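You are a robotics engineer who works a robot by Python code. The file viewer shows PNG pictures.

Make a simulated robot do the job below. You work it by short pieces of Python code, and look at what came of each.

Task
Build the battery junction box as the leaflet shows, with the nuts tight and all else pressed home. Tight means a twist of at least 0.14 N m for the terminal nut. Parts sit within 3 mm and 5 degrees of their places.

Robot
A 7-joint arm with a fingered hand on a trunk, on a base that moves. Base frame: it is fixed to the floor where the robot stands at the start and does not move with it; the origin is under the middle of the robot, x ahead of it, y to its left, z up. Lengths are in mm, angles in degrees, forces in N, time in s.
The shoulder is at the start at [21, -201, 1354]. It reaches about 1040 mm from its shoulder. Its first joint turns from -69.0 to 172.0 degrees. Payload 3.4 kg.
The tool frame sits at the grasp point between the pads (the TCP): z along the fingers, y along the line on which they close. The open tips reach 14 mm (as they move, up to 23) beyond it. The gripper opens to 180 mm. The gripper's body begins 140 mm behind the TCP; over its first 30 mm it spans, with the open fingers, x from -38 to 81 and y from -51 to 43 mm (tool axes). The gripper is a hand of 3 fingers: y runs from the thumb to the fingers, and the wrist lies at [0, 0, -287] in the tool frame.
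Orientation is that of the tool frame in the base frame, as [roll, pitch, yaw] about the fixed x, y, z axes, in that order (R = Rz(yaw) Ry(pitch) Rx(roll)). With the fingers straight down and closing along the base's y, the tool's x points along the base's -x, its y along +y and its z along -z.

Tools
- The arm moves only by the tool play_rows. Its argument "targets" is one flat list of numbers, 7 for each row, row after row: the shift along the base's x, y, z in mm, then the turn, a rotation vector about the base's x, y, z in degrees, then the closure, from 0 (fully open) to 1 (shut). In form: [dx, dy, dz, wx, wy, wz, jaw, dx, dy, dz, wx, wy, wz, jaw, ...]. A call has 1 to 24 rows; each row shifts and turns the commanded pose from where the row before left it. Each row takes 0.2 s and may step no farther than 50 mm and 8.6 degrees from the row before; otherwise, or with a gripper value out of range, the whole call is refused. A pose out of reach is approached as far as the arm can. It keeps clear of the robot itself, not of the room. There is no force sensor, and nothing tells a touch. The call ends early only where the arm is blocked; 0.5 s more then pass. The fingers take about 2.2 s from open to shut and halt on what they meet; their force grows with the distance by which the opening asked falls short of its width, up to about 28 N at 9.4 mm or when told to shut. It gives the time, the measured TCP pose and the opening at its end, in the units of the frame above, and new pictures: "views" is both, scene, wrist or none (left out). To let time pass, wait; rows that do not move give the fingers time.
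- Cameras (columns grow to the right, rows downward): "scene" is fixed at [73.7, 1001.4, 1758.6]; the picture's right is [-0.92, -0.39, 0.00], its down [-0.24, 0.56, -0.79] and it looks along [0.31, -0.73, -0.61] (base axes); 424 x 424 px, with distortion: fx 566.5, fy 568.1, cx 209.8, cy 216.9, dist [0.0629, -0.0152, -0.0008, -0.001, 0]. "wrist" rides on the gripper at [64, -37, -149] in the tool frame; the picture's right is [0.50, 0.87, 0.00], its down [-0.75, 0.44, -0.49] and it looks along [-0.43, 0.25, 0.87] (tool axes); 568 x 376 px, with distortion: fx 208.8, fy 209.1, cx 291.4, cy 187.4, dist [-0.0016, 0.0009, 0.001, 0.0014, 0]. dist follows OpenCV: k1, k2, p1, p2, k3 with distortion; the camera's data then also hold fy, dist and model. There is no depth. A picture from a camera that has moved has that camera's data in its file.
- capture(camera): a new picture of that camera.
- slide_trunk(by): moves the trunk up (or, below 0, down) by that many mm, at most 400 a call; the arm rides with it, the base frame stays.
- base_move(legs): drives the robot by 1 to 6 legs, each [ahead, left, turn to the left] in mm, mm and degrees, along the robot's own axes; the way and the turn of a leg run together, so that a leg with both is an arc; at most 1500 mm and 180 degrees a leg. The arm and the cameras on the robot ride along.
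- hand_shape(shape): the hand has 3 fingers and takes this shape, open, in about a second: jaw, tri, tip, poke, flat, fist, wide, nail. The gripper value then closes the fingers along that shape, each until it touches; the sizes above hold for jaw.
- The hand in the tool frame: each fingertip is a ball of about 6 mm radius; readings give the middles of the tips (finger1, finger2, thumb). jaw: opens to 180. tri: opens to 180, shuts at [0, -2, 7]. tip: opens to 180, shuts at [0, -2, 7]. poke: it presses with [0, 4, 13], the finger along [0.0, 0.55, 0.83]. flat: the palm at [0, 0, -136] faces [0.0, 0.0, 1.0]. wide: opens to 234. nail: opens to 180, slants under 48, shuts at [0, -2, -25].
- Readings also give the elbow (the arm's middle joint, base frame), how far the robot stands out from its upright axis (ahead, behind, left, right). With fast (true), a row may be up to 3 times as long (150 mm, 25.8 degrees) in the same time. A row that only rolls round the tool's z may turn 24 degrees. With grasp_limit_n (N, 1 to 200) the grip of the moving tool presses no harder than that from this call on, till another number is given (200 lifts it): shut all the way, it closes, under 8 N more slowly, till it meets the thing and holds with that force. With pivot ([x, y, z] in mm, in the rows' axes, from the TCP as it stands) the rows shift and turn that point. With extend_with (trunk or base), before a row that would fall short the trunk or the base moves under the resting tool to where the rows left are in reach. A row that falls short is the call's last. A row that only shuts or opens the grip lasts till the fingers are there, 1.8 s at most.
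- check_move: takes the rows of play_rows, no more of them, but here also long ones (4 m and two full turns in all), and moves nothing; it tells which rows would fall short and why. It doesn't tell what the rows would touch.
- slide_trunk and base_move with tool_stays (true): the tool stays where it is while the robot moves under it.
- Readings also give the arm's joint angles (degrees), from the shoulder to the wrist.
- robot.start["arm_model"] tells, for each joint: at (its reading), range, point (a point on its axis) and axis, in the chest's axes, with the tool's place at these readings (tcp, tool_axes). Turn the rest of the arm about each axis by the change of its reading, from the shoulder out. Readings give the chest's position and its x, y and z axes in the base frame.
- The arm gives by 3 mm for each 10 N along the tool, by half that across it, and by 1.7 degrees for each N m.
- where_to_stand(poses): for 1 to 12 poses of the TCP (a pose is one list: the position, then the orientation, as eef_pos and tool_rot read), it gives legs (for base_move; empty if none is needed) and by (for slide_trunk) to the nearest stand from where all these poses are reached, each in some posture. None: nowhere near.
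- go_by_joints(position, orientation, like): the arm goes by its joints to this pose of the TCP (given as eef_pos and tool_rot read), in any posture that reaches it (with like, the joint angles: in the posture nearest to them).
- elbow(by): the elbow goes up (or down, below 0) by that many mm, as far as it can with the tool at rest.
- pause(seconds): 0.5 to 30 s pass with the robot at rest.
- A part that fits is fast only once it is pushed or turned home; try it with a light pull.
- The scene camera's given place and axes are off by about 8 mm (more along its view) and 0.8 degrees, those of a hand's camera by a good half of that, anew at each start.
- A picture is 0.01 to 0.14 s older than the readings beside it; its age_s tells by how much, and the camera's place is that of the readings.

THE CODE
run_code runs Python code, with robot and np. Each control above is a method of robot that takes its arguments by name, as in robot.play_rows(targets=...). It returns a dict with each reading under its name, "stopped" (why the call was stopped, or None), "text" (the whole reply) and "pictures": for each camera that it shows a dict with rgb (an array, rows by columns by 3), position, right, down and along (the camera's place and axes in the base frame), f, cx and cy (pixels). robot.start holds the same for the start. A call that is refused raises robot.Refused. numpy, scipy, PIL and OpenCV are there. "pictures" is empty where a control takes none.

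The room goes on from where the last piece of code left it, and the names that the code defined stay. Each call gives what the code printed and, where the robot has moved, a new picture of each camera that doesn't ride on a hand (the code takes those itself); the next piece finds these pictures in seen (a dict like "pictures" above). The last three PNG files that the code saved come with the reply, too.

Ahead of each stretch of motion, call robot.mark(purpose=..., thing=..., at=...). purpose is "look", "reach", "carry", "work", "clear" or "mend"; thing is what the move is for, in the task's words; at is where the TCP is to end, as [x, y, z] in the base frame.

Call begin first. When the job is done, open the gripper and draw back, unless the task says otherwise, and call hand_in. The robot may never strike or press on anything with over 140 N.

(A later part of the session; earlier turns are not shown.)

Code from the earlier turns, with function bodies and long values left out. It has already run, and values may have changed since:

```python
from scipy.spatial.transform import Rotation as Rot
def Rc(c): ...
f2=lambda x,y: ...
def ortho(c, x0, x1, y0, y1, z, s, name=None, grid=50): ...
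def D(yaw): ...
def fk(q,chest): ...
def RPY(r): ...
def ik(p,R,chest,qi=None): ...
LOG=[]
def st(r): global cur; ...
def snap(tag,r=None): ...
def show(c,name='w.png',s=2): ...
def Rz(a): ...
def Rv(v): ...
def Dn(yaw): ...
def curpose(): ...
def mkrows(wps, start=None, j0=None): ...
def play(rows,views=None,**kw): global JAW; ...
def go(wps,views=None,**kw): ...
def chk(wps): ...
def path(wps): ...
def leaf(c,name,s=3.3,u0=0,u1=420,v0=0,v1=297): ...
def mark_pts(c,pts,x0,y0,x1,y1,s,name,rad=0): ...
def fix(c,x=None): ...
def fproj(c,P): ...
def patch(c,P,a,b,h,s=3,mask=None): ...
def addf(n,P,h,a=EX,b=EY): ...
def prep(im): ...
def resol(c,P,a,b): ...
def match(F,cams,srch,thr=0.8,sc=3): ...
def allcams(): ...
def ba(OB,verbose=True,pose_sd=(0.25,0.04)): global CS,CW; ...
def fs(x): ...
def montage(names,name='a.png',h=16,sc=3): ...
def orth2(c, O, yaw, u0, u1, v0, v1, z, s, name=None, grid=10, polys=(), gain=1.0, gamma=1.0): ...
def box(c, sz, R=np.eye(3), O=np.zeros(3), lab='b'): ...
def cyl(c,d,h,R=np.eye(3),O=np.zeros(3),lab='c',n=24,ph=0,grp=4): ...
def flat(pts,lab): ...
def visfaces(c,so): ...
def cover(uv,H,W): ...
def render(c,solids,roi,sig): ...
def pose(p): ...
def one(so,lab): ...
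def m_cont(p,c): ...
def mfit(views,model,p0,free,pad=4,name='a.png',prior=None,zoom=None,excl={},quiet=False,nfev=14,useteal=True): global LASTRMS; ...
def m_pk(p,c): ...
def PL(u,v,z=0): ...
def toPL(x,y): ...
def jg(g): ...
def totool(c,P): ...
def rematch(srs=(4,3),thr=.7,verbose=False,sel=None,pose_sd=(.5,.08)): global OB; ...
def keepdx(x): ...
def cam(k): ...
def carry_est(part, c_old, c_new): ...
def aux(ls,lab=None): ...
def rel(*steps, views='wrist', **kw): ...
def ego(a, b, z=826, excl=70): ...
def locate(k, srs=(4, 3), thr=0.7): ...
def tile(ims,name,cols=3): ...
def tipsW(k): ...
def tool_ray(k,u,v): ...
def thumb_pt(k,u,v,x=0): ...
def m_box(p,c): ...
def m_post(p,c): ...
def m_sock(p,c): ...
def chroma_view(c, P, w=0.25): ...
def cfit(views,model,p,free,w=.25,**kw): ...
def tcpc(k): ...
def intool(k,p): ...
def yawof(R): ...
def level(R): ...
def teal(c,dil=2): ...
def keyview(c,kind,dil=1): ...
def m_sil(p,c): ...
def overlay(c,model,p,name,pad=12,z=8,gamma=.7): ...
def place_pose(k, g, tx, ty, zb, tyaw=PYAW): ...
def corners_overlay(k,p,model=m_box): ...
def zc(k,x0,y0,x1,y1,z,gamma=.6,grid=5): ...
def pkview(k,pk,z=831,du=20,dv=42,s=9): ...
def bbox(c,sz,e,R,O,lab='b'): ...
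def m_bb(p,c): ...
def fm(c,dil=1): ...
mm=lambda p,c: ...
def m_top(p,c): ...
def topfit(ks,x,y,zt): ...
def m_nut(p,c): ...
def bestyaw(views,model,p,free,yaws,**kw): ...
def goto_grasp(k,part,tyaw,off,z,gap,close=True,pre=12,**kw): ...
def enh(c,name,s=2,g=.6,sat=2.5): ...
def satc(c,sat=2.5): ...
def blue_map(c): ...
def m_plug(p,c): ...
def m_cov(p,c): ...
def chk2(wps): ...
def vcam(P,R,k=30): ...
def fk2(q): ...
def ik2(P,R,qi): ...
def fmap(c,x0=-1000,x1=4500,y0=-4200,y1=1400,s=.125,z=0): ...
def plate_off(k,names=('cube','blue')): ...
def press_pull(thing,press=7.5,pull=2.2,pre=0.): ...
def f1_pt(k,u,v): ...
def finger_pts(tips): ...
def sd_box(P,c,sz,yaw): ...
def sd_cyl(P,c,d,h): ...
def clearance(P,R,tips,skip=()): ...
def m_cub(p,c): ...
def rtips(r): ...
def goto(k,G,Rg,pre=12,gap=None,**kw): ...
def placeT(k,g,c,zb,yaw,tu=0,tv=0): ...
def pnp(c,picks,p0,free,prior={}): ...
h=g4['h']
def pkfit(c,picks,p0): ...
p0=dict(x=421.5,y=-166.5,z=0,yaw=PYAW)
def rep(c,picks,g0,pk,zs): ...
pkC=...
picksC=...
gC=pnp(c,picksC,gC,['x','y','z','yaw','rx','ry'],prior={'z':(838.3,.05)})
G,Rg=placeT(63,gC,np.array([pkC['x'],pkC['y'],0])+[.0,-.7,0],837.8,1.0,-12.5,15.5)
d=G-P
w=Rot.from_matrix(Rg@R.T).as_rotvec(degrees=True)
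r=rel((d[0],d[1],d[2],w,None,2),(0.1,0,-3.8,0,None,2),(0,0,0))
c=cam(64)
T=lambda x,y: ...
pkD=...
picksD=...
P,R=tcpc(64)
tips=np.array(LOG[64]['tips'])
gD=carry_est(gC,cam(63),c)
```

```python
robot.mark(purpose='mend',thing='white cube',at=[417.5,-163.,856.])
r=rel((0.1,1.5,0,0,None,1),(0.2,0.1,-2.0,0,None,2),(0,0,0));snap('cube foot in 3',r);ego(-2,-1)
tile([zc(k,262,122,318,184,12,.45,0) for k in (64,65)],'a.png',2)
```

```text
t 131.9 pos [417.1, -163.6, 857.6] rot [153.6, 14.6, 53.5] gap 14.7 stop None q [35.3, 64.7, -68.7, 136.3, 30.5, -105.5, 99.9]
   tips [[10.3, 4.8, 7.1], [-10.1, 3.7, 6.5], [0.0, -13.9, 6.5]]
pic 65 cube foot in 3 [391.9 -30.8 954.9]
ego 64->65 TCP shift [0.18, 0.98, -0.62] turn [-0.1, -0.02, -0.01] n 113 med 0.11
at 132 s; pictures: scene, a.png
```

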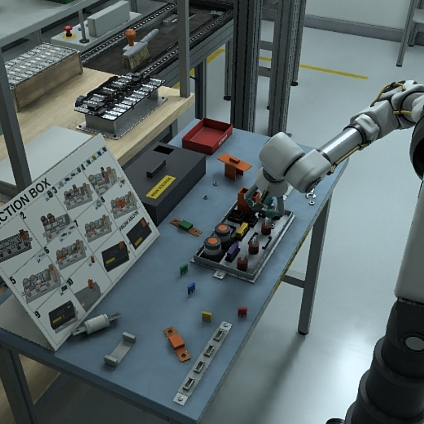

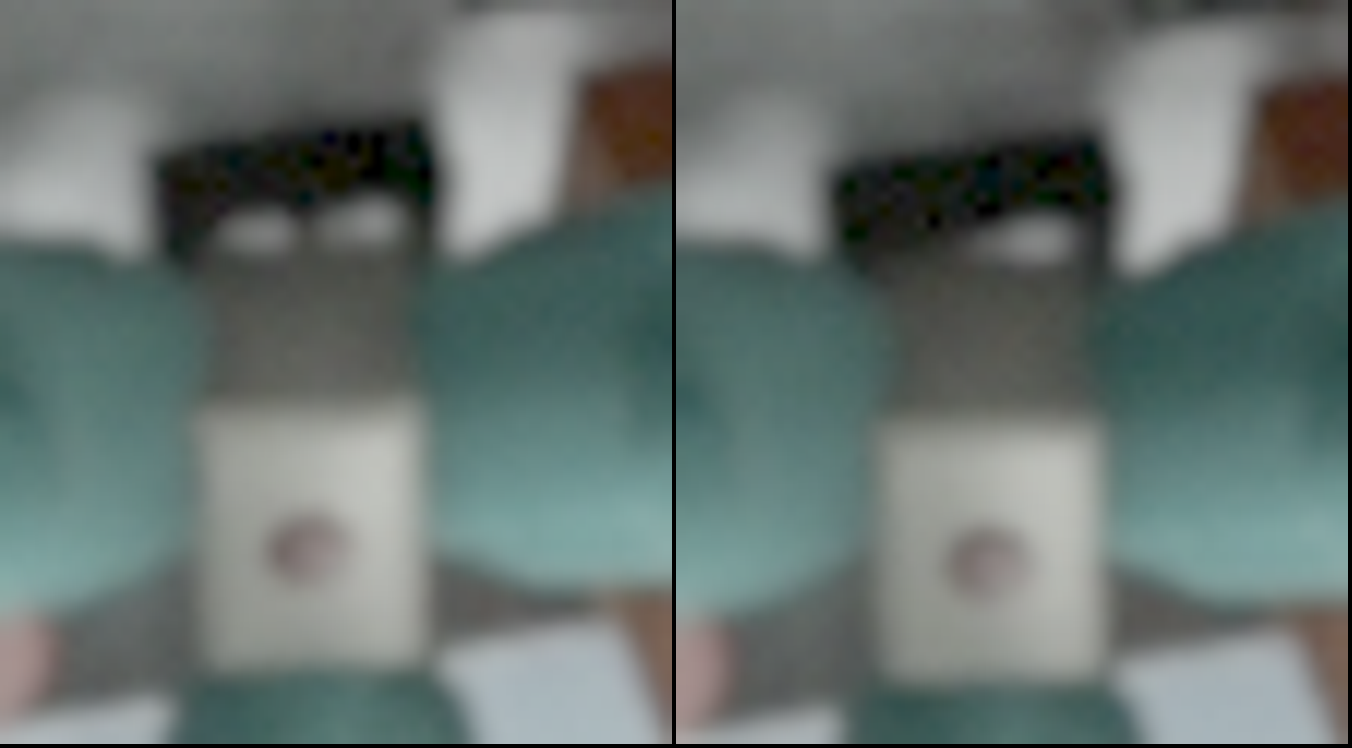

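```python
robot.mark(purpose='mend',thing='white cube',at=[416.5,-164.,856.])
r=rel((-0.2,-0.6,3.2,0,None,1),(-0.8,-0.5,0,0,None,1),(0,0,0),(0,0,-3.2,0,None,2),(0,0,0));snap('cube foot in 4',r);ego(-2,-1)
tile([zc(k,262,122,318,184,12,.45,0) for k in (65,66)],'a.png',2)
```

```text
t 133.7 pos [417.1, -163.8, 857.1] rot [153.6, 14.6, 53.5] gap 15.9 stop None q [35.0, 64.8, -68.6, 136.5, 30.3, -105.4, 100.0]
   tips [[10.3, 4.7, 5.2], [-10.0, 4.1, 6.8], [0.1, -12.5, 6.4]]
pic 66 cube foot in 4 [391.8 -32.2 954.8]
ego 65->66 TCP shift [-1.23, -0.33, -0.8] turn [-0.0, -0.03, -0.02] n 119 med 0.15
at 134 s; pictures: scene, a.png
```

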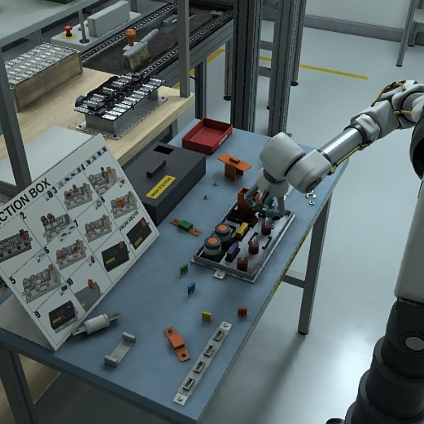

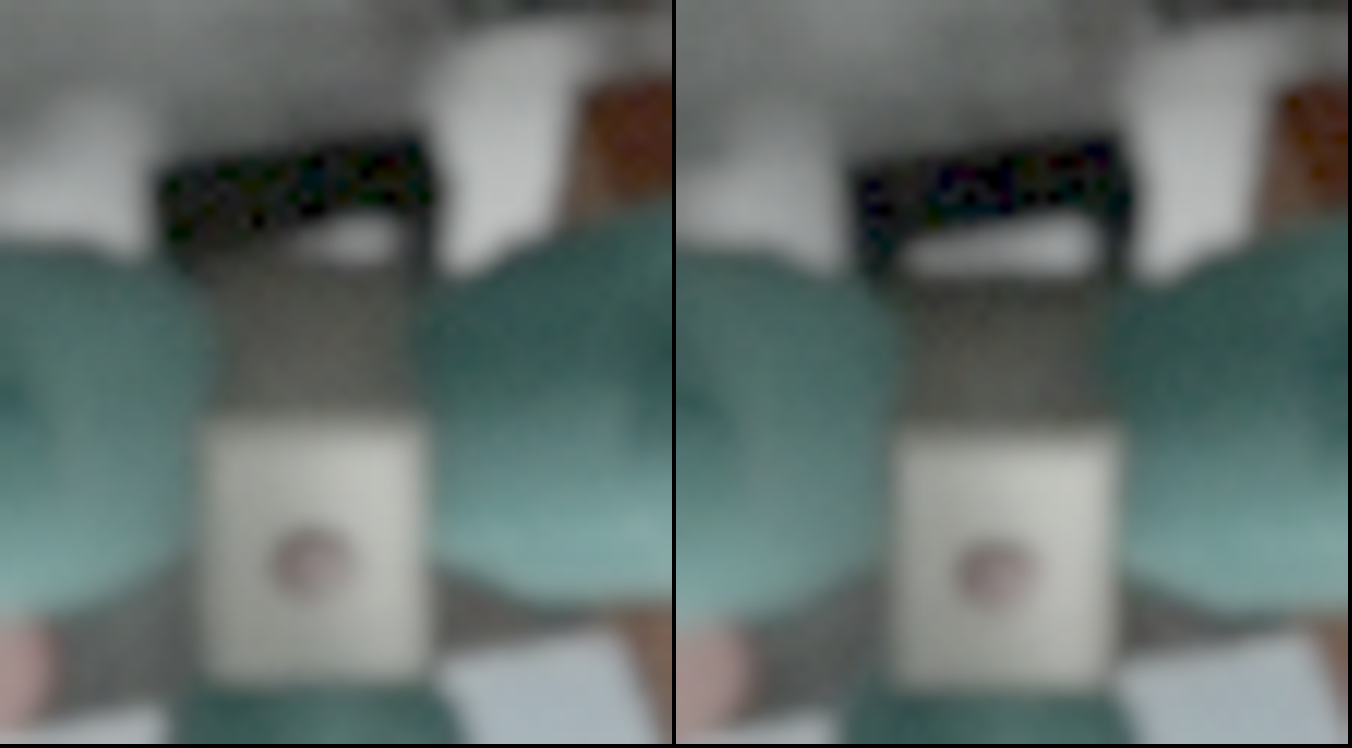

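```python
robot.mark(purpose='mend',thing='white cube',at=[417.3,-161.,857.5])
r=rel((0.2,0.4,1.8,0,None,1),(0.3,2.8,0,0,None,2),(0,0,0));snap('cube to wall',r);ego(-2,-1)
tile([zc(k,262,122,318,184,12,.45,0) for k in (66,67)],'a.png',2)
```

```text
t 134.7 pos [418.7, -162.7, 857.3] rot [153.7, 14.7, 53.4] gap 15.8 stop None q [35.2, 64.4, -68.6, 136.5, 30.5, -106.0, 100.0]
   tips [[10.4, 5.6, 7.0], [-9.7, 3.6, 6.1], [0.1, -12.5, 6.4]]
pic 67 cube to wall [390.9 -30.1 954.8]
ego 66->67 TCP shift [0.78, 1.82, 0.72] turn [-0.02, 0.12, -0.03] n 125 med 0.19
at 135 s; pictures: scene, a.png
```

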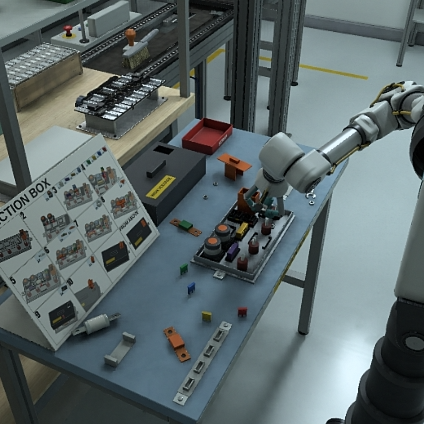

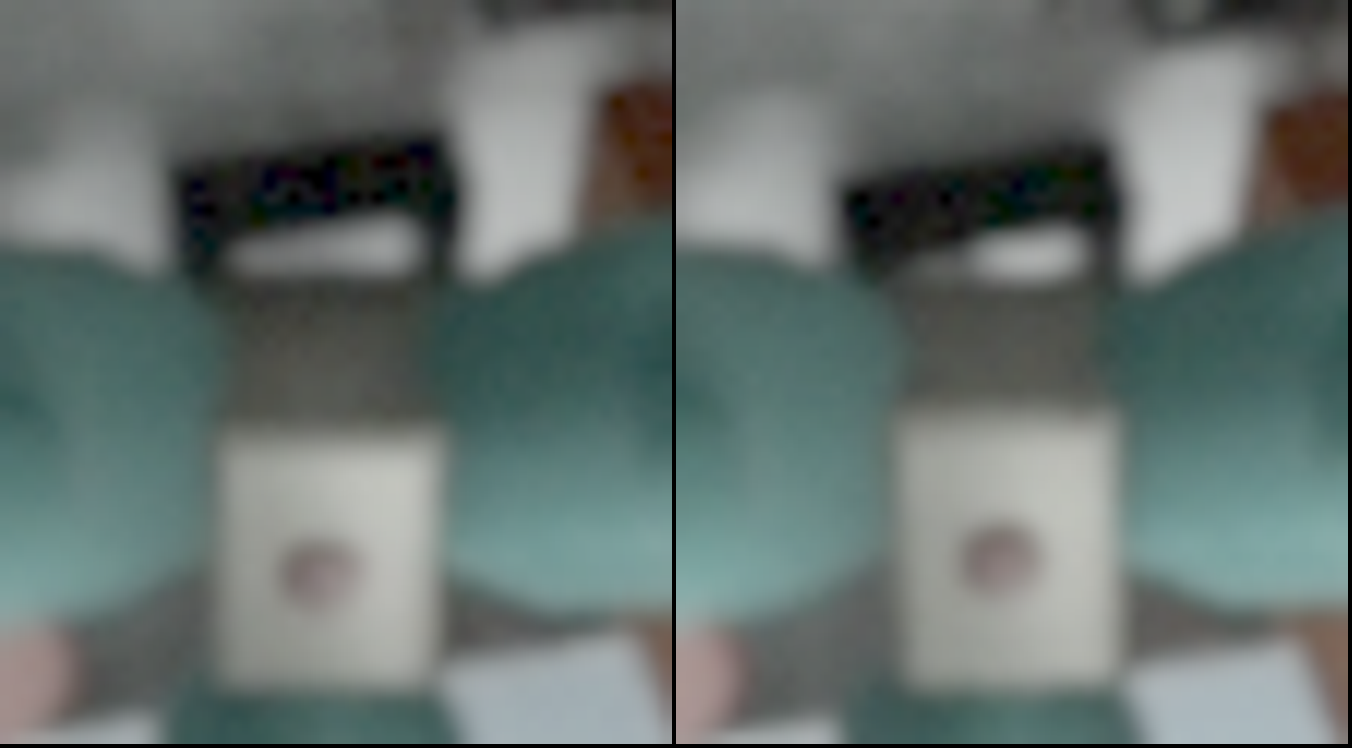

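```python
locate(67);c=cam(67)
zc(67,268,128,306,186,17,.5,2).save('a.png')
pkE=pkfit(c,[((-10.0,13.1,825.3),T(838,172)),((10.0,13.1,825.3),T(1110,138)),((-7.7,10.7,832.8),T(875,262)),((7.7,10.7,832.8),T(1090,228))],p0)
picksE=[((-7,10,h),T(895,415)),((7,10,h),T(1118,408)),((7,-10,h),T(1123,688)),((-7,-10,h),T(905,693)),((-7,10,0),T(893,280)),((7,10,0),T(1090,276)),((0,0,h),T(1000,560))]
P,R=tcpc(67);tips=np.array(LOG[67]['tips']);print(P,clearance(P,R,tips))
rep(c,picksE,gD,pkE,(831,832.5,834,835.5))
```

```text
locate 67 [0.98, -1.32, -0.35, 0.07, -0.03, 0.04] nut2:0.2 nut1:0.9 pc1:0.2
{'x': 421.41, 'y': -165.54} res [-1.3 -0.3 -0.1 -0.7  0.4  0.5  1.1  0.6]
[ 419.8 -161.5  856.5] [('socket', np.float64(1.5522173773057748)), ('post4', np.float64(6.924729557521217)), ('floor', np.float64(15.2630877857232))]
{'x': 422.45, 'y': -172.38, 'z': 831.01, 'yaw': -2.37, 'rx': -22.47, 'ry': -12.07} res [-0.   0.4 -0.2  0.3 -0.8 -0.5  0.2 -0.3  0.   0.3  0.   0.1  0.7 -0.4]
[[13.0, 5.7, 20.7], [1.0, -10.4, 22.2], [-7.8, 6.2, 20.5]] corners [[-5.1, 2.1, 825.8], [8.6, 2.8, 828.6], [7.9, -15.7, 836.2], [-5.8, -16.4, 833.4]]
{'x': 422.1, 'y': -170.8, 'z': 832.5, 'yaw': -2.39, 'rx': -22.9, 'ry': -12.12} res [-0.1  0.2 -0.1  0.2 -0.6 -0.3  0.1 -0.  -0.1  0.2  0.1 -0.   0.7 -0.3]
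[[13.1, 4.7, 18.7], [1.0, -11.4, 20.1], [-7.7, 5.2, 18.5]] corners [[-5.5, 3.7, 827.2], [8.1, 4.3, 830.1], [7.4, -14.1, 837.8], [-6.3, -14.8, 834.9]]
{'x': 421.74, 'y': -169.23, 'z': 834.0, 'yaw': -2.4, 'rx': -23.35, 'ry': -12.18} res [-0.3  0.1  0.   0.  -0.5 -0.   0.   0.2 -0.2  0.1  0.2 -0.1  0.7 -0.3]
[[13.2, 3.7, 16.7], [1.1, -12.4, 17.9], [-7.7, 4.2, 16.5]] corners [[-6.0, 5.2, 828.6], [7.7, 5.9, 831.5], [7.0, -12.5, 839.4], [-6.7, -13.2, 836.5]]
{'x': 421.38, 'y': -167.66, 'z': 835.5, 'yaw': -2.42, 'rx': -23.81, 'ry': -12.24} res [-0.4 -0.1  0.1 -0.2 -0.4  0.3 -0.1  0.5 -0.3  0.   0.4 -0.2  0.7 -0.2]
[[13.2, 2.8, 14.7], [1.1, -13.4, 15.8], [-7.6, 3.3, 14.5]] corners [[-6.4, 6.7, 830.0], [7.3, 7.4, 832.9], [6.5, -10.9, 840.9], [-7.2, -11.6, 838.1]]
at 135 s; pictures: a.png
```

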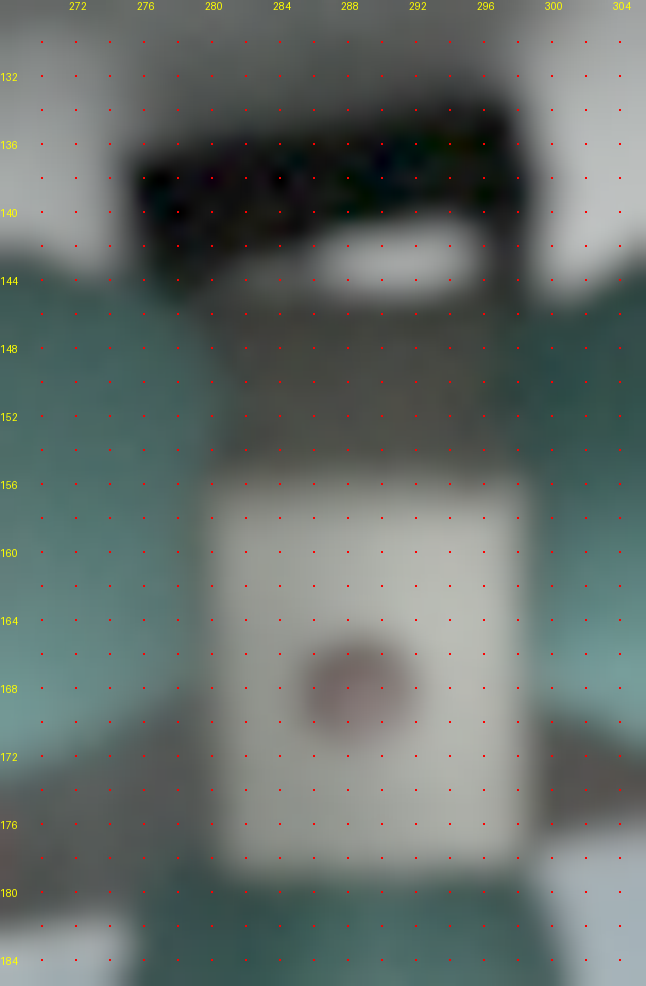

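```python
robot.mark(purpose='mend',thing='white cube',at=[417.3,-161.,857.])
w=np.array([7.,0,0]);lev=np.array([-2.5,2.5,6.]);d=Rv(w)@lev-lev+[-.6,1.2,0];print(d)
r=rel((0,0,2.2,0,None,1),(d[0],d[1],d[2],w,None,2),(0,0,0));snap('cube righted',r)
tile([zc(k,262,122,318,184,12,.45,0) for k in (67,68)],'a.png',2)
rel_=np.array([RPY(L['rot']).T@(L['position']-L['eef']) for L in LOG[40:]]);print(rel_.mean(0),rel_.std(0))
```

```text
[-0.6  0.5  0.3]
t 136.0 pos [417.7, -159.8, 859.4] rot [158.0, 8.7, 54.3] gap 15.4 stop None q [33.8, 69.8, -64.5, 138.1, 36.3, -96.9, 99.8]
   tips [[11.5, 4.5, 6.6], [-9.6, 4.1, 5.6], [-0.1, -13.4, 6.4]]
pic 68 cube righted [391.4 -40.9 973.4]
[  63.8  -36.8 -149.6] [0.9 0.9 0.9]
at 136 s; pictures: scene, a.png
```

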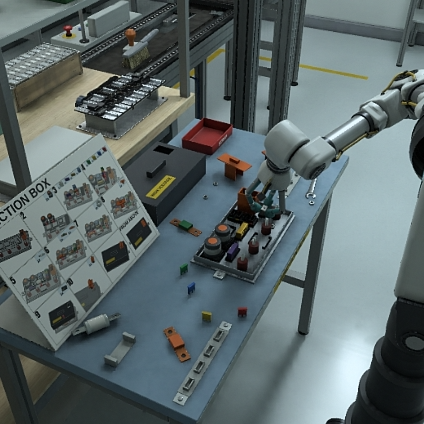

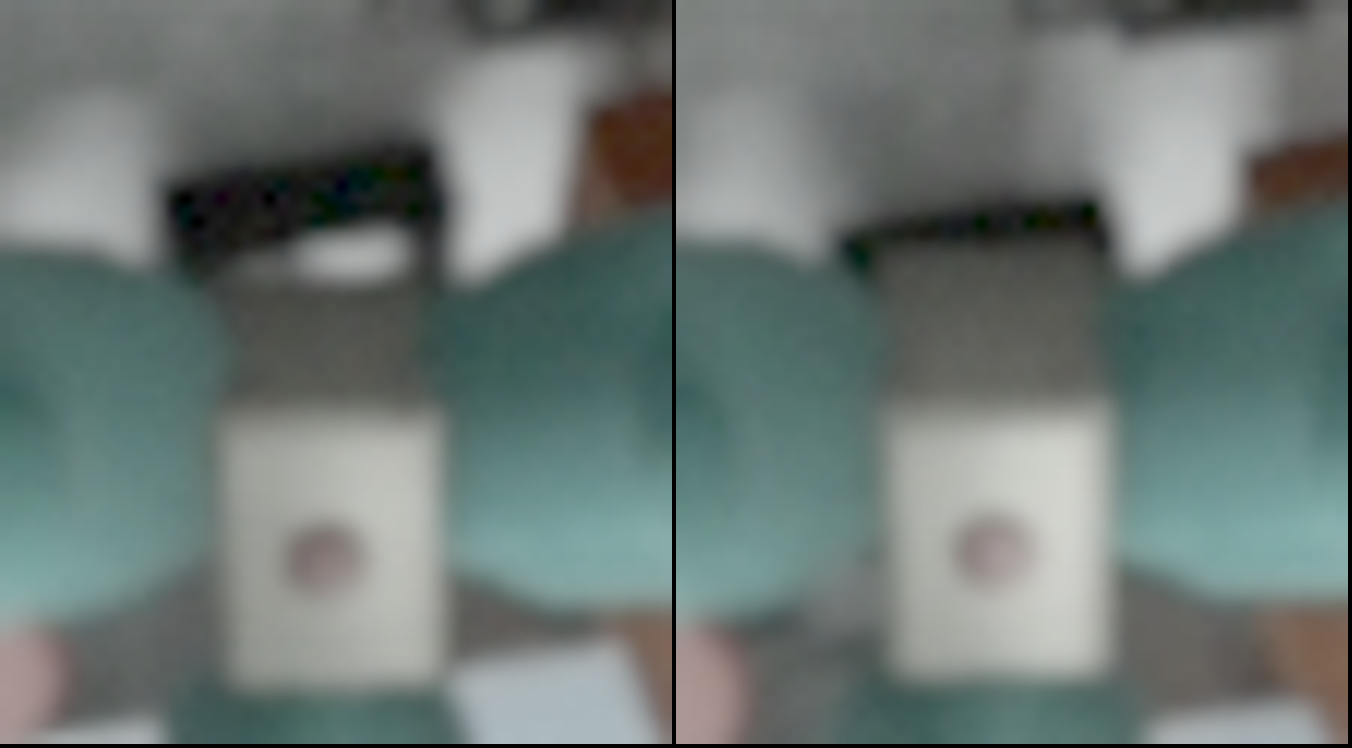

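```python
robot.mark(purpose='mend',thing='white cube',at=[417.3,-162.,858.])
r=rel((-0.4,-2.2,0.5,0,None,1),(0,0,0));snap('cube above rim',r);ego(-2,-1)
r=rel((0,0,-2.5,0,None,2),(0,0,0));snap('cube on rim',r);ego(-2,-1)
tile([zc(k,266,126,310,184,11,.45,0) for k in (68,69,70)],'a.png',3)
```

```text
t 136.7 pos [416.1, -163.0, 859.5] rot [158.0, 8.7, 54.3] gap 15.4 stop None q [33.8, 70.2, -64.3, 138.1, 36.5, -96.6, 99.6]
   tips [[11.5, 4.5, 6.6], [-9.6, 4.1, 5.6], [-0.1, -13.4, 6.4]]
pic 69 cube above rim [391.7 -44.1 974.1]
ego 68->69 TCP shift [-0.27, -2.7, 1.17] turn [-0.08, -0.05, -0.06] n 119 med 0.17
t 137.5 pos [417.0, -163.9, 859.0] rot [158.0, 8.6, 54.3] gap 15.7 stop None q [33.5, 70.2, -64.4, 138.0, 36.1, -96.3, 99.6]
   tips [[11.5, 4.5, 6.6], [-9.6, 4.1, 5.6], [-0.1, -13.4, 6.4]]
pic 70 cube on rim [390.6 -44.1 972.8]
ego 69->70 TCP shift [-0.42, -0.42, -2.12] turn [0.04, -0.1, 0.0] n 117 med 0.14
at 138 s; pictures: scene, a.png
```

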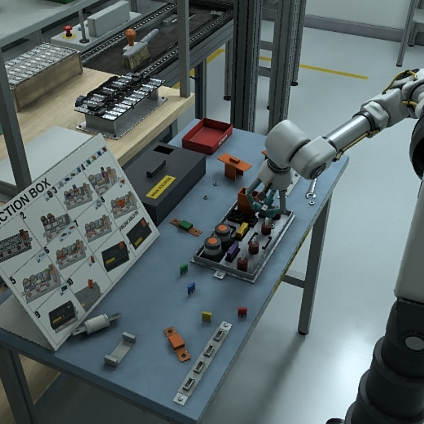

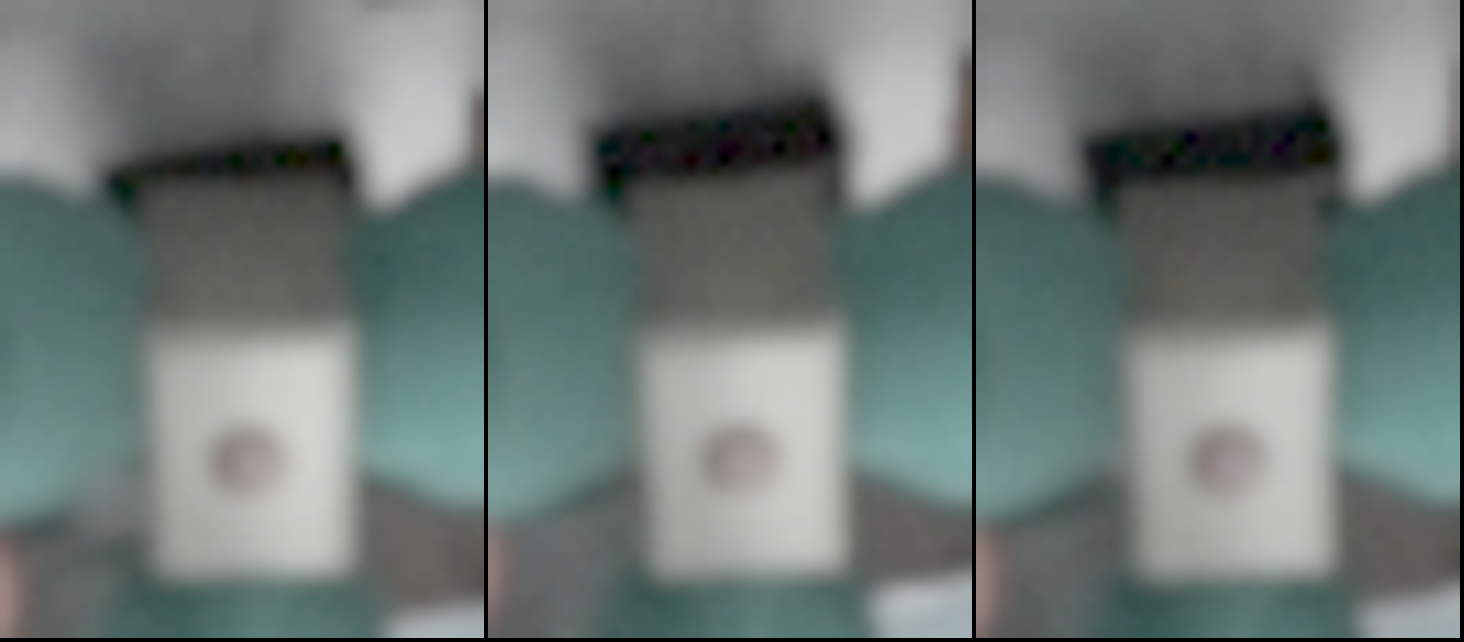

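```python
r=rel((0.3,-1.3,-2.2,0,None,2),(0,0,0));snap('cube on rim 2',r);ego(-2,-1)
tile([zc(k,266,126,310,184,11,.45,0) for k in (69,70,71)],'a.png',3)
```

```text
t 138.6 pos [417.1, -163.8, 856.8] rot [157.9, 8.5, 54.5] gap 17.0 stop None q [33.3, 70.4, -64.5, 137.8, 35.9, -95.9, 99.4]
   tips [[10.9, 4.9, 6.1], [-9.6, 4.1, 5.6], [0.4, -14.2, 7.2]]
pic 71 cube on rim 2 [391.  -45.1 971. ]
ego 70->71 TCP shift [0.0, -0.7, -1.18] turn [0.02, -0.04, 0.09] n 109 med 0.10
at 139 s; pictures: scene, a.png
```

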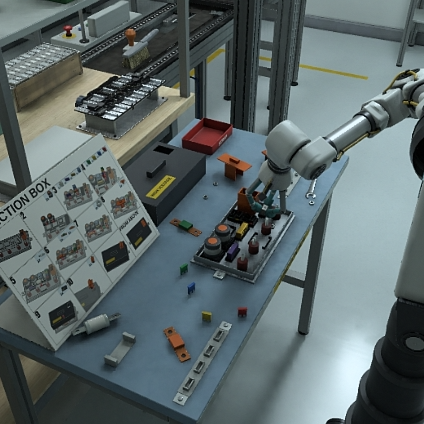

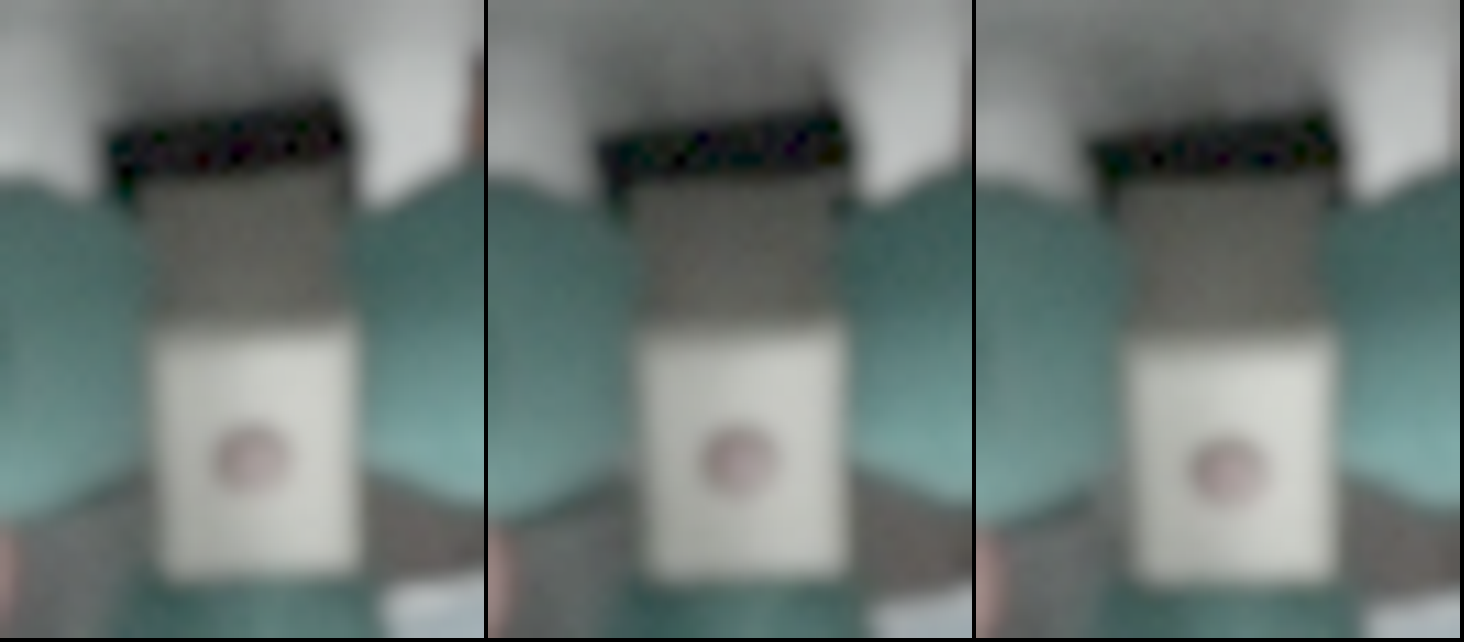

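```python
REL=rel_.mean(0)
def tcpc(k):
    # TCP from the corrected camera of that picture (less noisy than the pose reading)
    k%=len(LOG);a=fix(LOG[k]);b=cam(k);T_=Rc(b).T@Rc(a);R_=RPY(LOG[k]['rot']);e=LOG[k]['position']-R_@REL
    return b['position']+T_@(e-a['position']),T_@R_
for k in (70,71): locate(k)
c=cam(70);T3=lambda x,y:((x-488)/11+265.5,y/11+125.5)
pkF=pkfit(c,[((-10.0,13.1,825.3),T3(594,133)),((10.0,13.1,825.3),T3(842,94))],p0)
picksF=[((-7,10,h),T3(640,335)),((7,10,h),T3(846,326)),((7,-10,h),T3(846,574)),((-7,-10,h),T3(652,578)),((-7,10,0),T3(638,188)),((7,10,0),T3(825,178)),((0,0,h),T3(740,462))]
P,R=tcpc(70);tips=np.array(LOG[70]['tips']);print(P,clearance(P,R,tips))
rep(c,picksF,gD,pkF,(835,836,837))
for k in (54,56,57,58,59,60,63,64,65,66,67):
    Pk,Rk=tcpc(k);print(k,Pk.round(1),[(n,round(float(d),1)) for n,d in sorted(clearance(Pk,Rk,np.array([[10.4,6,6.3],[-9.6,5,6],[0,-13.2,6.4]]))[:2])],LOG[k]['tips'][[0,2]].tolist())
```

```text
locate 70 [0.12, -1.17, 0.73, 0.1, -0.04, 0.01] nut2:0.6 nut1:0.8 pc1:0.2
locate 71 [-0.45, -1.52, -0.38, 0.07, -0.03, 0.03] nut2:0.0 nut1:0.2
{'x': 421.89, 'y': -166.5} res [-0.3 -0.2  0.4  0.2]
[ 416.5 -162.7  857.4] [('post4', np.float64(3.8869165962238723)), ('socket', np.float64(4.795095231469907)), ('stud4', np.float64(12.371398951903558))]
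{'x': 420.89, 'y': -163.78, 'z': 835.0, 'yaw': -2.24, 'rx': -11.28, 'ry': -12.32} res [-0.4 -0.1  0.1  0.   0.   0.1 -0.2  0.4 -0.1 -0.2  0.1  0.1  0.5 -0.2]
[[10.4, 3.0, 15.3], [-0.9, -14.6, 18.3], [-10.9, 2.4, 15.0]] corners [[-7.8, 12.3, 831.6], [5.8, 12.7, 834.5], [5.6, -6.9, 838.4], [-8.1, -7.3, 835.5]]
{'x': 420.68, 'y': -162.97, 'z': 836.0, 'yaw': -2.25, 'rx': -11.52, 'ry': -12.35} res [-0.5 -0.2  0.2 -0.   0.1  0.3 -0.2  0.6 -0.2 -0.3  0.2  0.   0.5 -0.2]
[[10.5, 2.4, 14.1], [-0.9, -15.2, 17.1], [-10.9, 1.7, 13.8]] corners [[-8.1, 13.1, 832.5], [5.6, 13.5, 835.5], [5.3, -6.1, 839.5], [-8.3, -6.5, 836.5]]
{'x': 420.47, 'y': -162.16, 'z': 836.99, 'yaw': -2.25, 'rx': -11.77, 'ry': -12.38} res [-0.6 -0.2  0.3 -0.1  0.2  0.4 -0.3  0.8 -0.2 -0.4  0.3 -0.1  0.5 -0.1]
[[10.5, 1.7, 13.0], [-0.8, -15.9, 15.8], [-10.8, 1.1, 12.7]] corners [[-8.3, 13.9, 833.5], [5.4, 14.3, 836.5], [5.1, -5.3, 840.5], [-8.6, -5.7, 837.5]]
54 [ 417.3 -163.7  857. ] [('post4', 3.6), ('socket', 1.9)] [[12.3, 3.3, 6.0], [-0.3, -12.8, 6.5]]
56 [ 418.2 -164.6  858.1] [('post4', 3.8), ('socket', 0.6)] [[12.3, 3.3, 6.0], [0.7, -14.0, 6.2]]
57 [ 415.3 -162.8  858.4] [('post4', 2.8), ('socket', 4.9)] [[11.4, 5.4, 5.8], [-0.3, -13.4, 6.4]]
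58 [ 416.7 -162.5  856.8] [('post4', 2.8), ('socket', 5.0)] [[9.0, 7.8, 6.0], [-0.1, -11.9, 5.9]]
59 [ 416.4 -160.9  856. ] [('post4', 3.3), ('socket', 6.1)] [[11.1, 7.9, 6.0], [0.5, -11.2, 4.1]]
60 [ 416.1 -162.4  857.8] [('post4', 2.0), ('socket', 5.2)] [[11.1, 7.9, 6.0], [0.0, -11.2, 6.2]]
63 [ 415.8 -161.2  860.2] [('post4', 3.7), ('socket', 5.4)] [[10.9, 5.4, 6.5], [0.0, -13.9, 6.5]]
64 [ 417.2 -163.2  857. ] [('post4', 3.7), ('socket', 3.3)] [[10.4, 4.0, 7.1], [0.0, -13.9, 6.5]]
65 [ 417.5 -163.5  857.2] [('post4', 3.6), ('socket', 3.0)] [[10.3, 4.8, 7.1], [0.0, -13.9, 6.5]]
66 [ 417.4 -164.9  857.1] [('post4', 2.6), ('socket', 2.6)] [[10.3, 4.7, 5.2], [0.1, -12.5, 6.4]]
67 [ 417.1 -161.7  856.3] [('post4', 4.6), ('socket', 4.0)] [[10.4, 5.6, 7.0], [0.1, -12.5, 6.4]]
at 139 s; pictures: none, as the robot has not moved
```

```python
gF=pnp(c,picksF,gD,['x','y','z','yaw','rx','ry'],prior={'z':(836.2,.05)})
G,Rg=placeT(70,gF,np.array([pkF['x'],pkF['y'],0])+[.2,-.6,0],838.2,0,-12.5,17)
print(clearance(G-[0,0,3.5],Rg,tips))
robot.mark(purpose='mend',thing='white cube',at=[float(v) for v in G-[0,0,3.5]])
d=G-(P+[.4,-1.1,-2.4]);w=Rot.from_matrix(Rg@R.T).as_rotvec(degrees=True);print(d,w)
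r=rel((0,0,3,0,None,1),(d[0],d[1],d[2]-3,w,None,2),(0,0,0));snap('cube over pocket 3',r)
r=rel((0.1,0,-3.3,0,None,3),(0,0,0));snap('cube foot in 5',r);ego(-2,-1)
tile([zc(k,266,126,310,184,11,.45,0) for k in (65,72,73)],'a.png',3)
```

```text
{'x': 420.64, 'y': -162.8, 'z': 836.2, 'yaw': -2.25, 'rx': -11.57, 'ry': -12.36} res [-0.5 -0.2  0.2 -0.1  0.1  0.3 -0.2  0.6 -0.2 -0.3  0.2 -0.   0.5 -0.2]
[('socket', np.float64(2.562040405121219)), ('post4', np.float64(3.252657418190952)), ('stud4', np.float64(11.752657418190953))]
[ 1.1 -1.1  4.3] [-5.4  0.  -1. ]
t 139.8 pos [418.6, -165.6, 860.7] rot [154.8, 13.0, 52.7] gap 16.6 stop None q [34.5, 66.0, -66.5, 136.8, 32.6, -103.9, 100.3]
   tips [[12.4, 2.8, 6.2], [-7.5, 2.1, 6.0], [0.3, -14.9, 7.4]]
pic 72 cube over pocket 3 [394.  -35.7 962. ]
t 140.6 pos [417.3, -165.3, 858.6] rot [154.7, 13.0, 52.8] gap 16.9 stop None q [34.3, 65.9, -66.6, 136.6, 32.1, -103.6, 100.4]
   tips [[10.8, 3.0, 6.4], [-9.1, 2.9, 5.8], [0.3, -14.9, 7.4]]
pic 73 cube foot in 5 [393.8 -36.  959.9]
ego 72->73 TCP shift [0.34, 0.56, -1.85] turn [-0.1, -0.15, 0.04] n 120 med 0.17
at 141 s; pictures: scene, a.png
```

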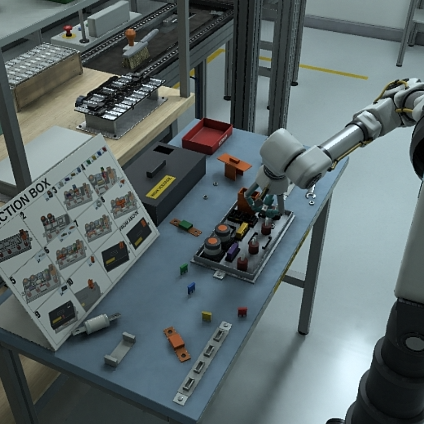

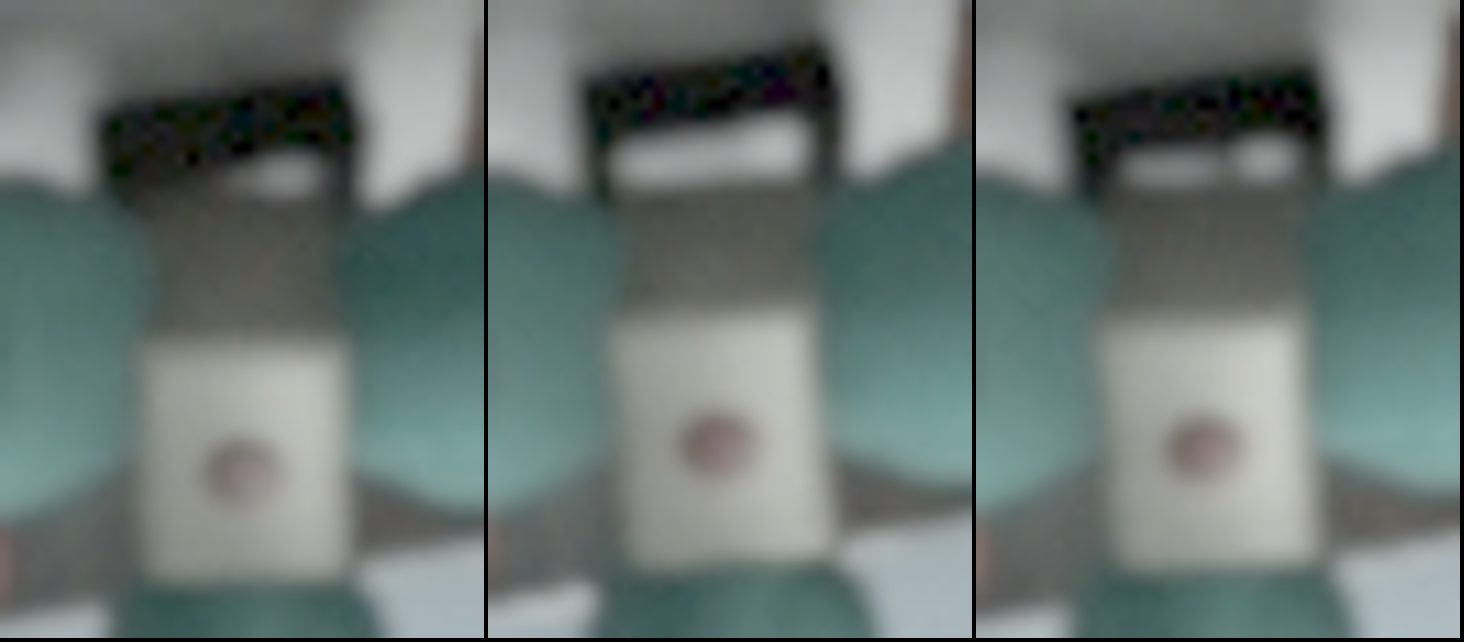

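```python
r=rel((-0.4,2.0,0,0,None,2),(0,0,-1.0,0,None,1),(0,0,0));snap('cube foot in 6',r);ego(-2,-1)
tile([zc(k,266,126,310,184,11,.45,0) for k in (65,73,74)],'a.png',3)
```

```text
t 141.5 pos [417.7, -163.6, 857.6] rot [154.5, 13.0, 52.5] gap 16.1 stop None q [34.2, 65.6, -66.7, 136.6, 31.9, -104.0, 100.6]
   tips [[10.2, 4.1, 6.1], [-9.1, 2.9, 5.8], [0.3, -14.4, 7.3]]
pic 74 cube foot in 6 [394.2 -33.7 959.4]
ego 73->74 TCP shift [-0.44, 1.32, -0.71] turn [-0.1, 0.03, -0.19] n 119 med 0.18
at 142 s; pictures: scene, a.png
```

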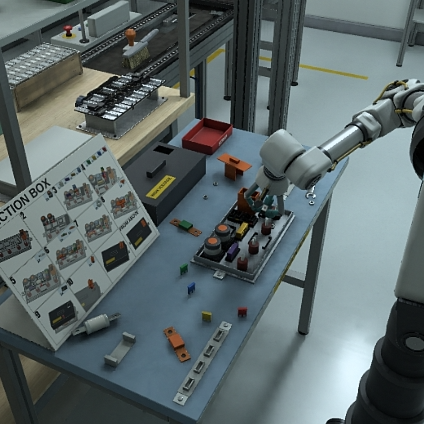

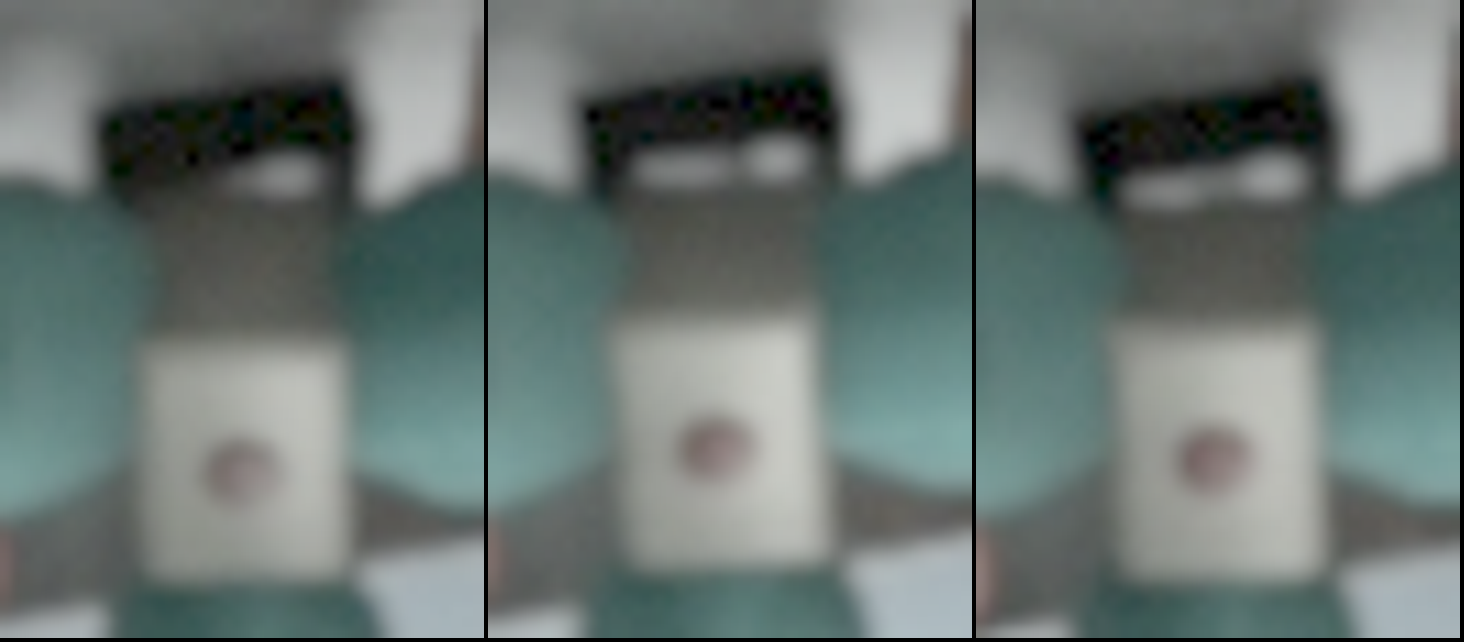

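```python
r=rel((0.1,2.2,0,0,None,2),(0,0,0));snap('cube foot in 7',r);ego(-2,-1)
tile([zc(k,266,126,310,184,11,.45,0) for k in (73,74,75)],'a.png',3)
```

```text
t 142.2 pos [417.2, -162.7, 857.8] rot [154.5, 13.2, 52.5] gap 16.0 stop None q [34.3, 65.2, -66.7, 136.6, 31.9, -104.5, 100.7]
   tips [[11.4, 5.4, 6.2], [-9.1, 2.9, 5.8], [0.3, -14.4, 7.3]]
pic 75 cube foot in 7 [394.2 -32.  958.2]
ego 74->75 TCP shift [-0.02, 0.82, -0.19] turn [-0.11, 0.09, -0.1] n 117 med 0.11
at 142 s; pictures: scene, a.png
```

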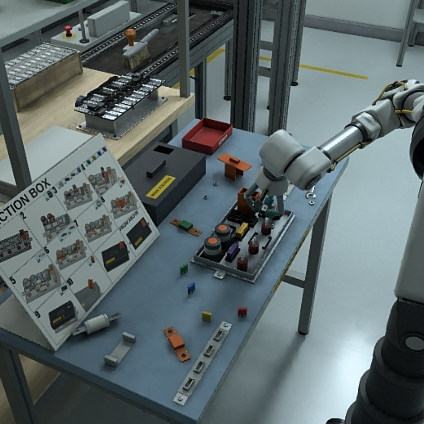

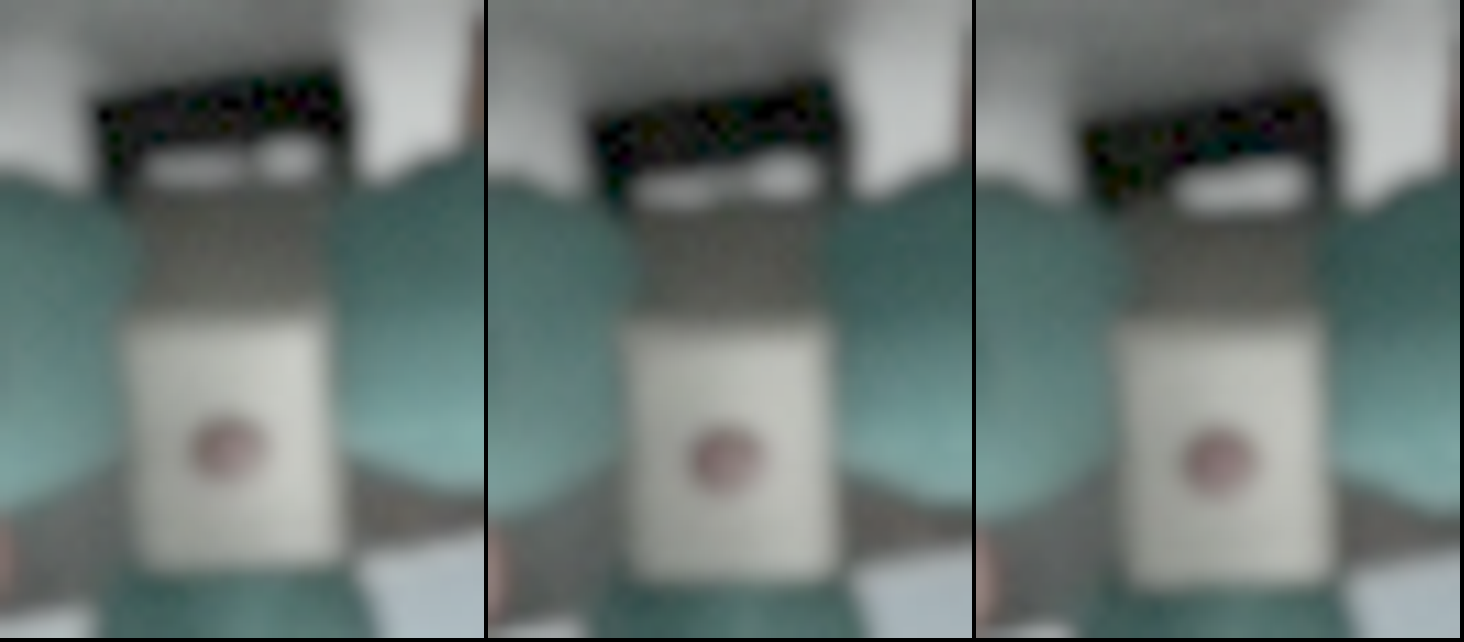

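```python
robot.mark(purpose='mend',thing='white cube',at=[417.7,-163.5,859.5])
r=rel((0.2,-1.2,1.5,0,None,1),(0.1,-0.6,2.2,0,None,1),(0,0,0));snap('cube ready',r);ego(-2,-1)
tile([zc(k,266,126,310,184,11,.6,0) for k in (72,75,76)],'a.png',3)
```

```text
t 143.0 pos [418.6, -163.3, 860.2] rot [154.7, 13.2, 52.6] gap 16.0 stop None q [34.4, 65.4, -66.5, 136.8, 32.3, -104.5, 100.6]
   tips [[11.4, 5.4, 6.2], [-9.1, 2.9, 5.8], [0.3, -14.4, 7.3]]
pic 76 cube ready [394.6 -33.2 962.8]
ego 75->76 TCP shift [0.35, 0.25, 1.85] turn [0.12, 0.0, 0.14] n 108 med 0.15
at 143 s; pictures: scene, a.png
```

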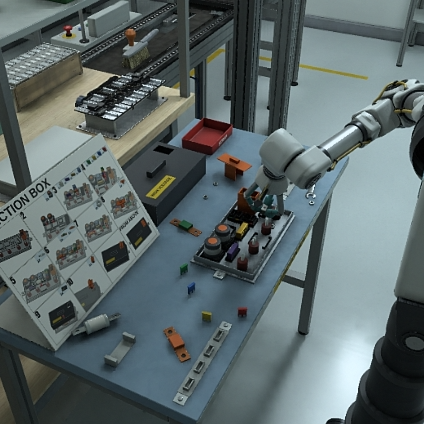

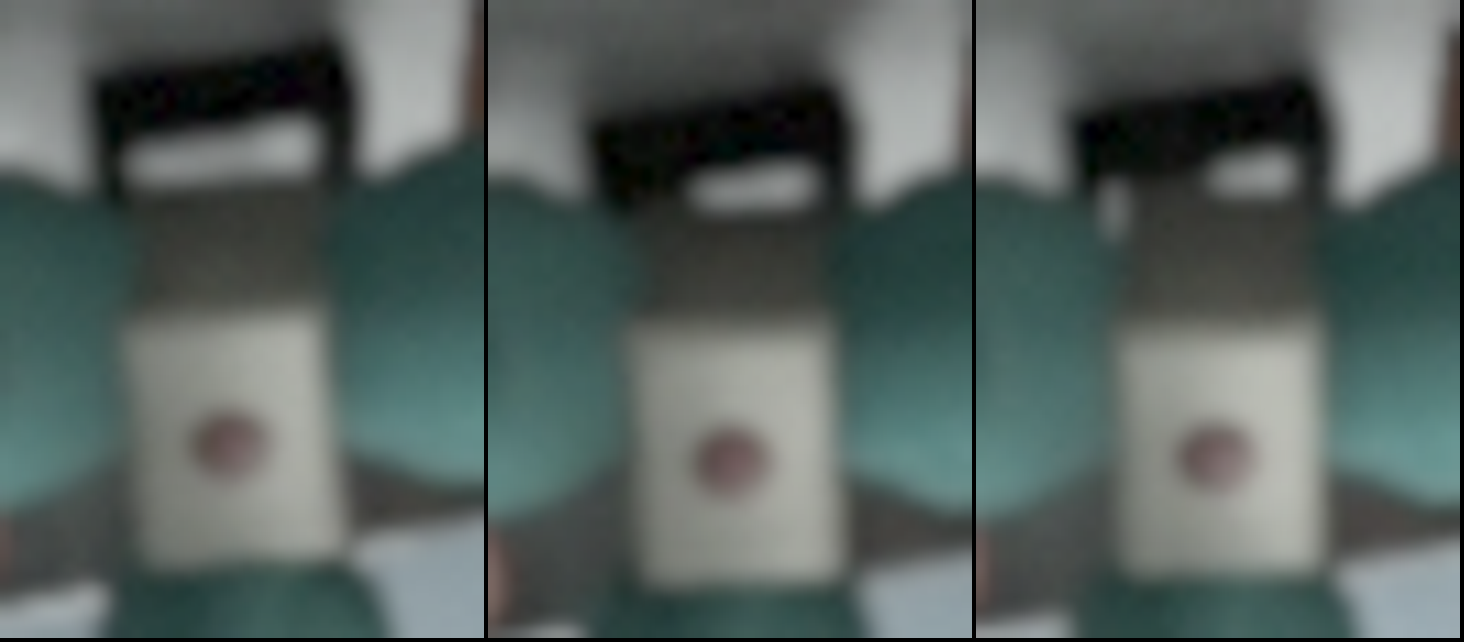

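```python
r=rel((-0.7,0,-1.2,0,None,1),(0,0,0));snap('cube ready 2',r);ego(-2,-1)
tile([zc(k,266,126,310,184,11,.6,0) for k in (72,76,77)],'a.png',3)
```

```text
t 143.5 pos [418.1, -163.2, 859.8] rot [154.7, 13.1, 52.6] gap 16.6 stop None q [34.3, 65.5, -66.5, 136.8, 32.1, -104.3, 100.7]
   tips [[11.6, 4.2, 7.3], [-9.5, 3.4, 6.9], [0.3, -14.4, 7.3]]
pic 77 cube ready 2 [394.6 -33.2 962.4]
ego 76->77 TCP shift [-0.43, 0.12, -0.29] turn [0.07, -0.04, -0.02] n 104 med 0.11
at 144 s; pictures: scene, a.png
```

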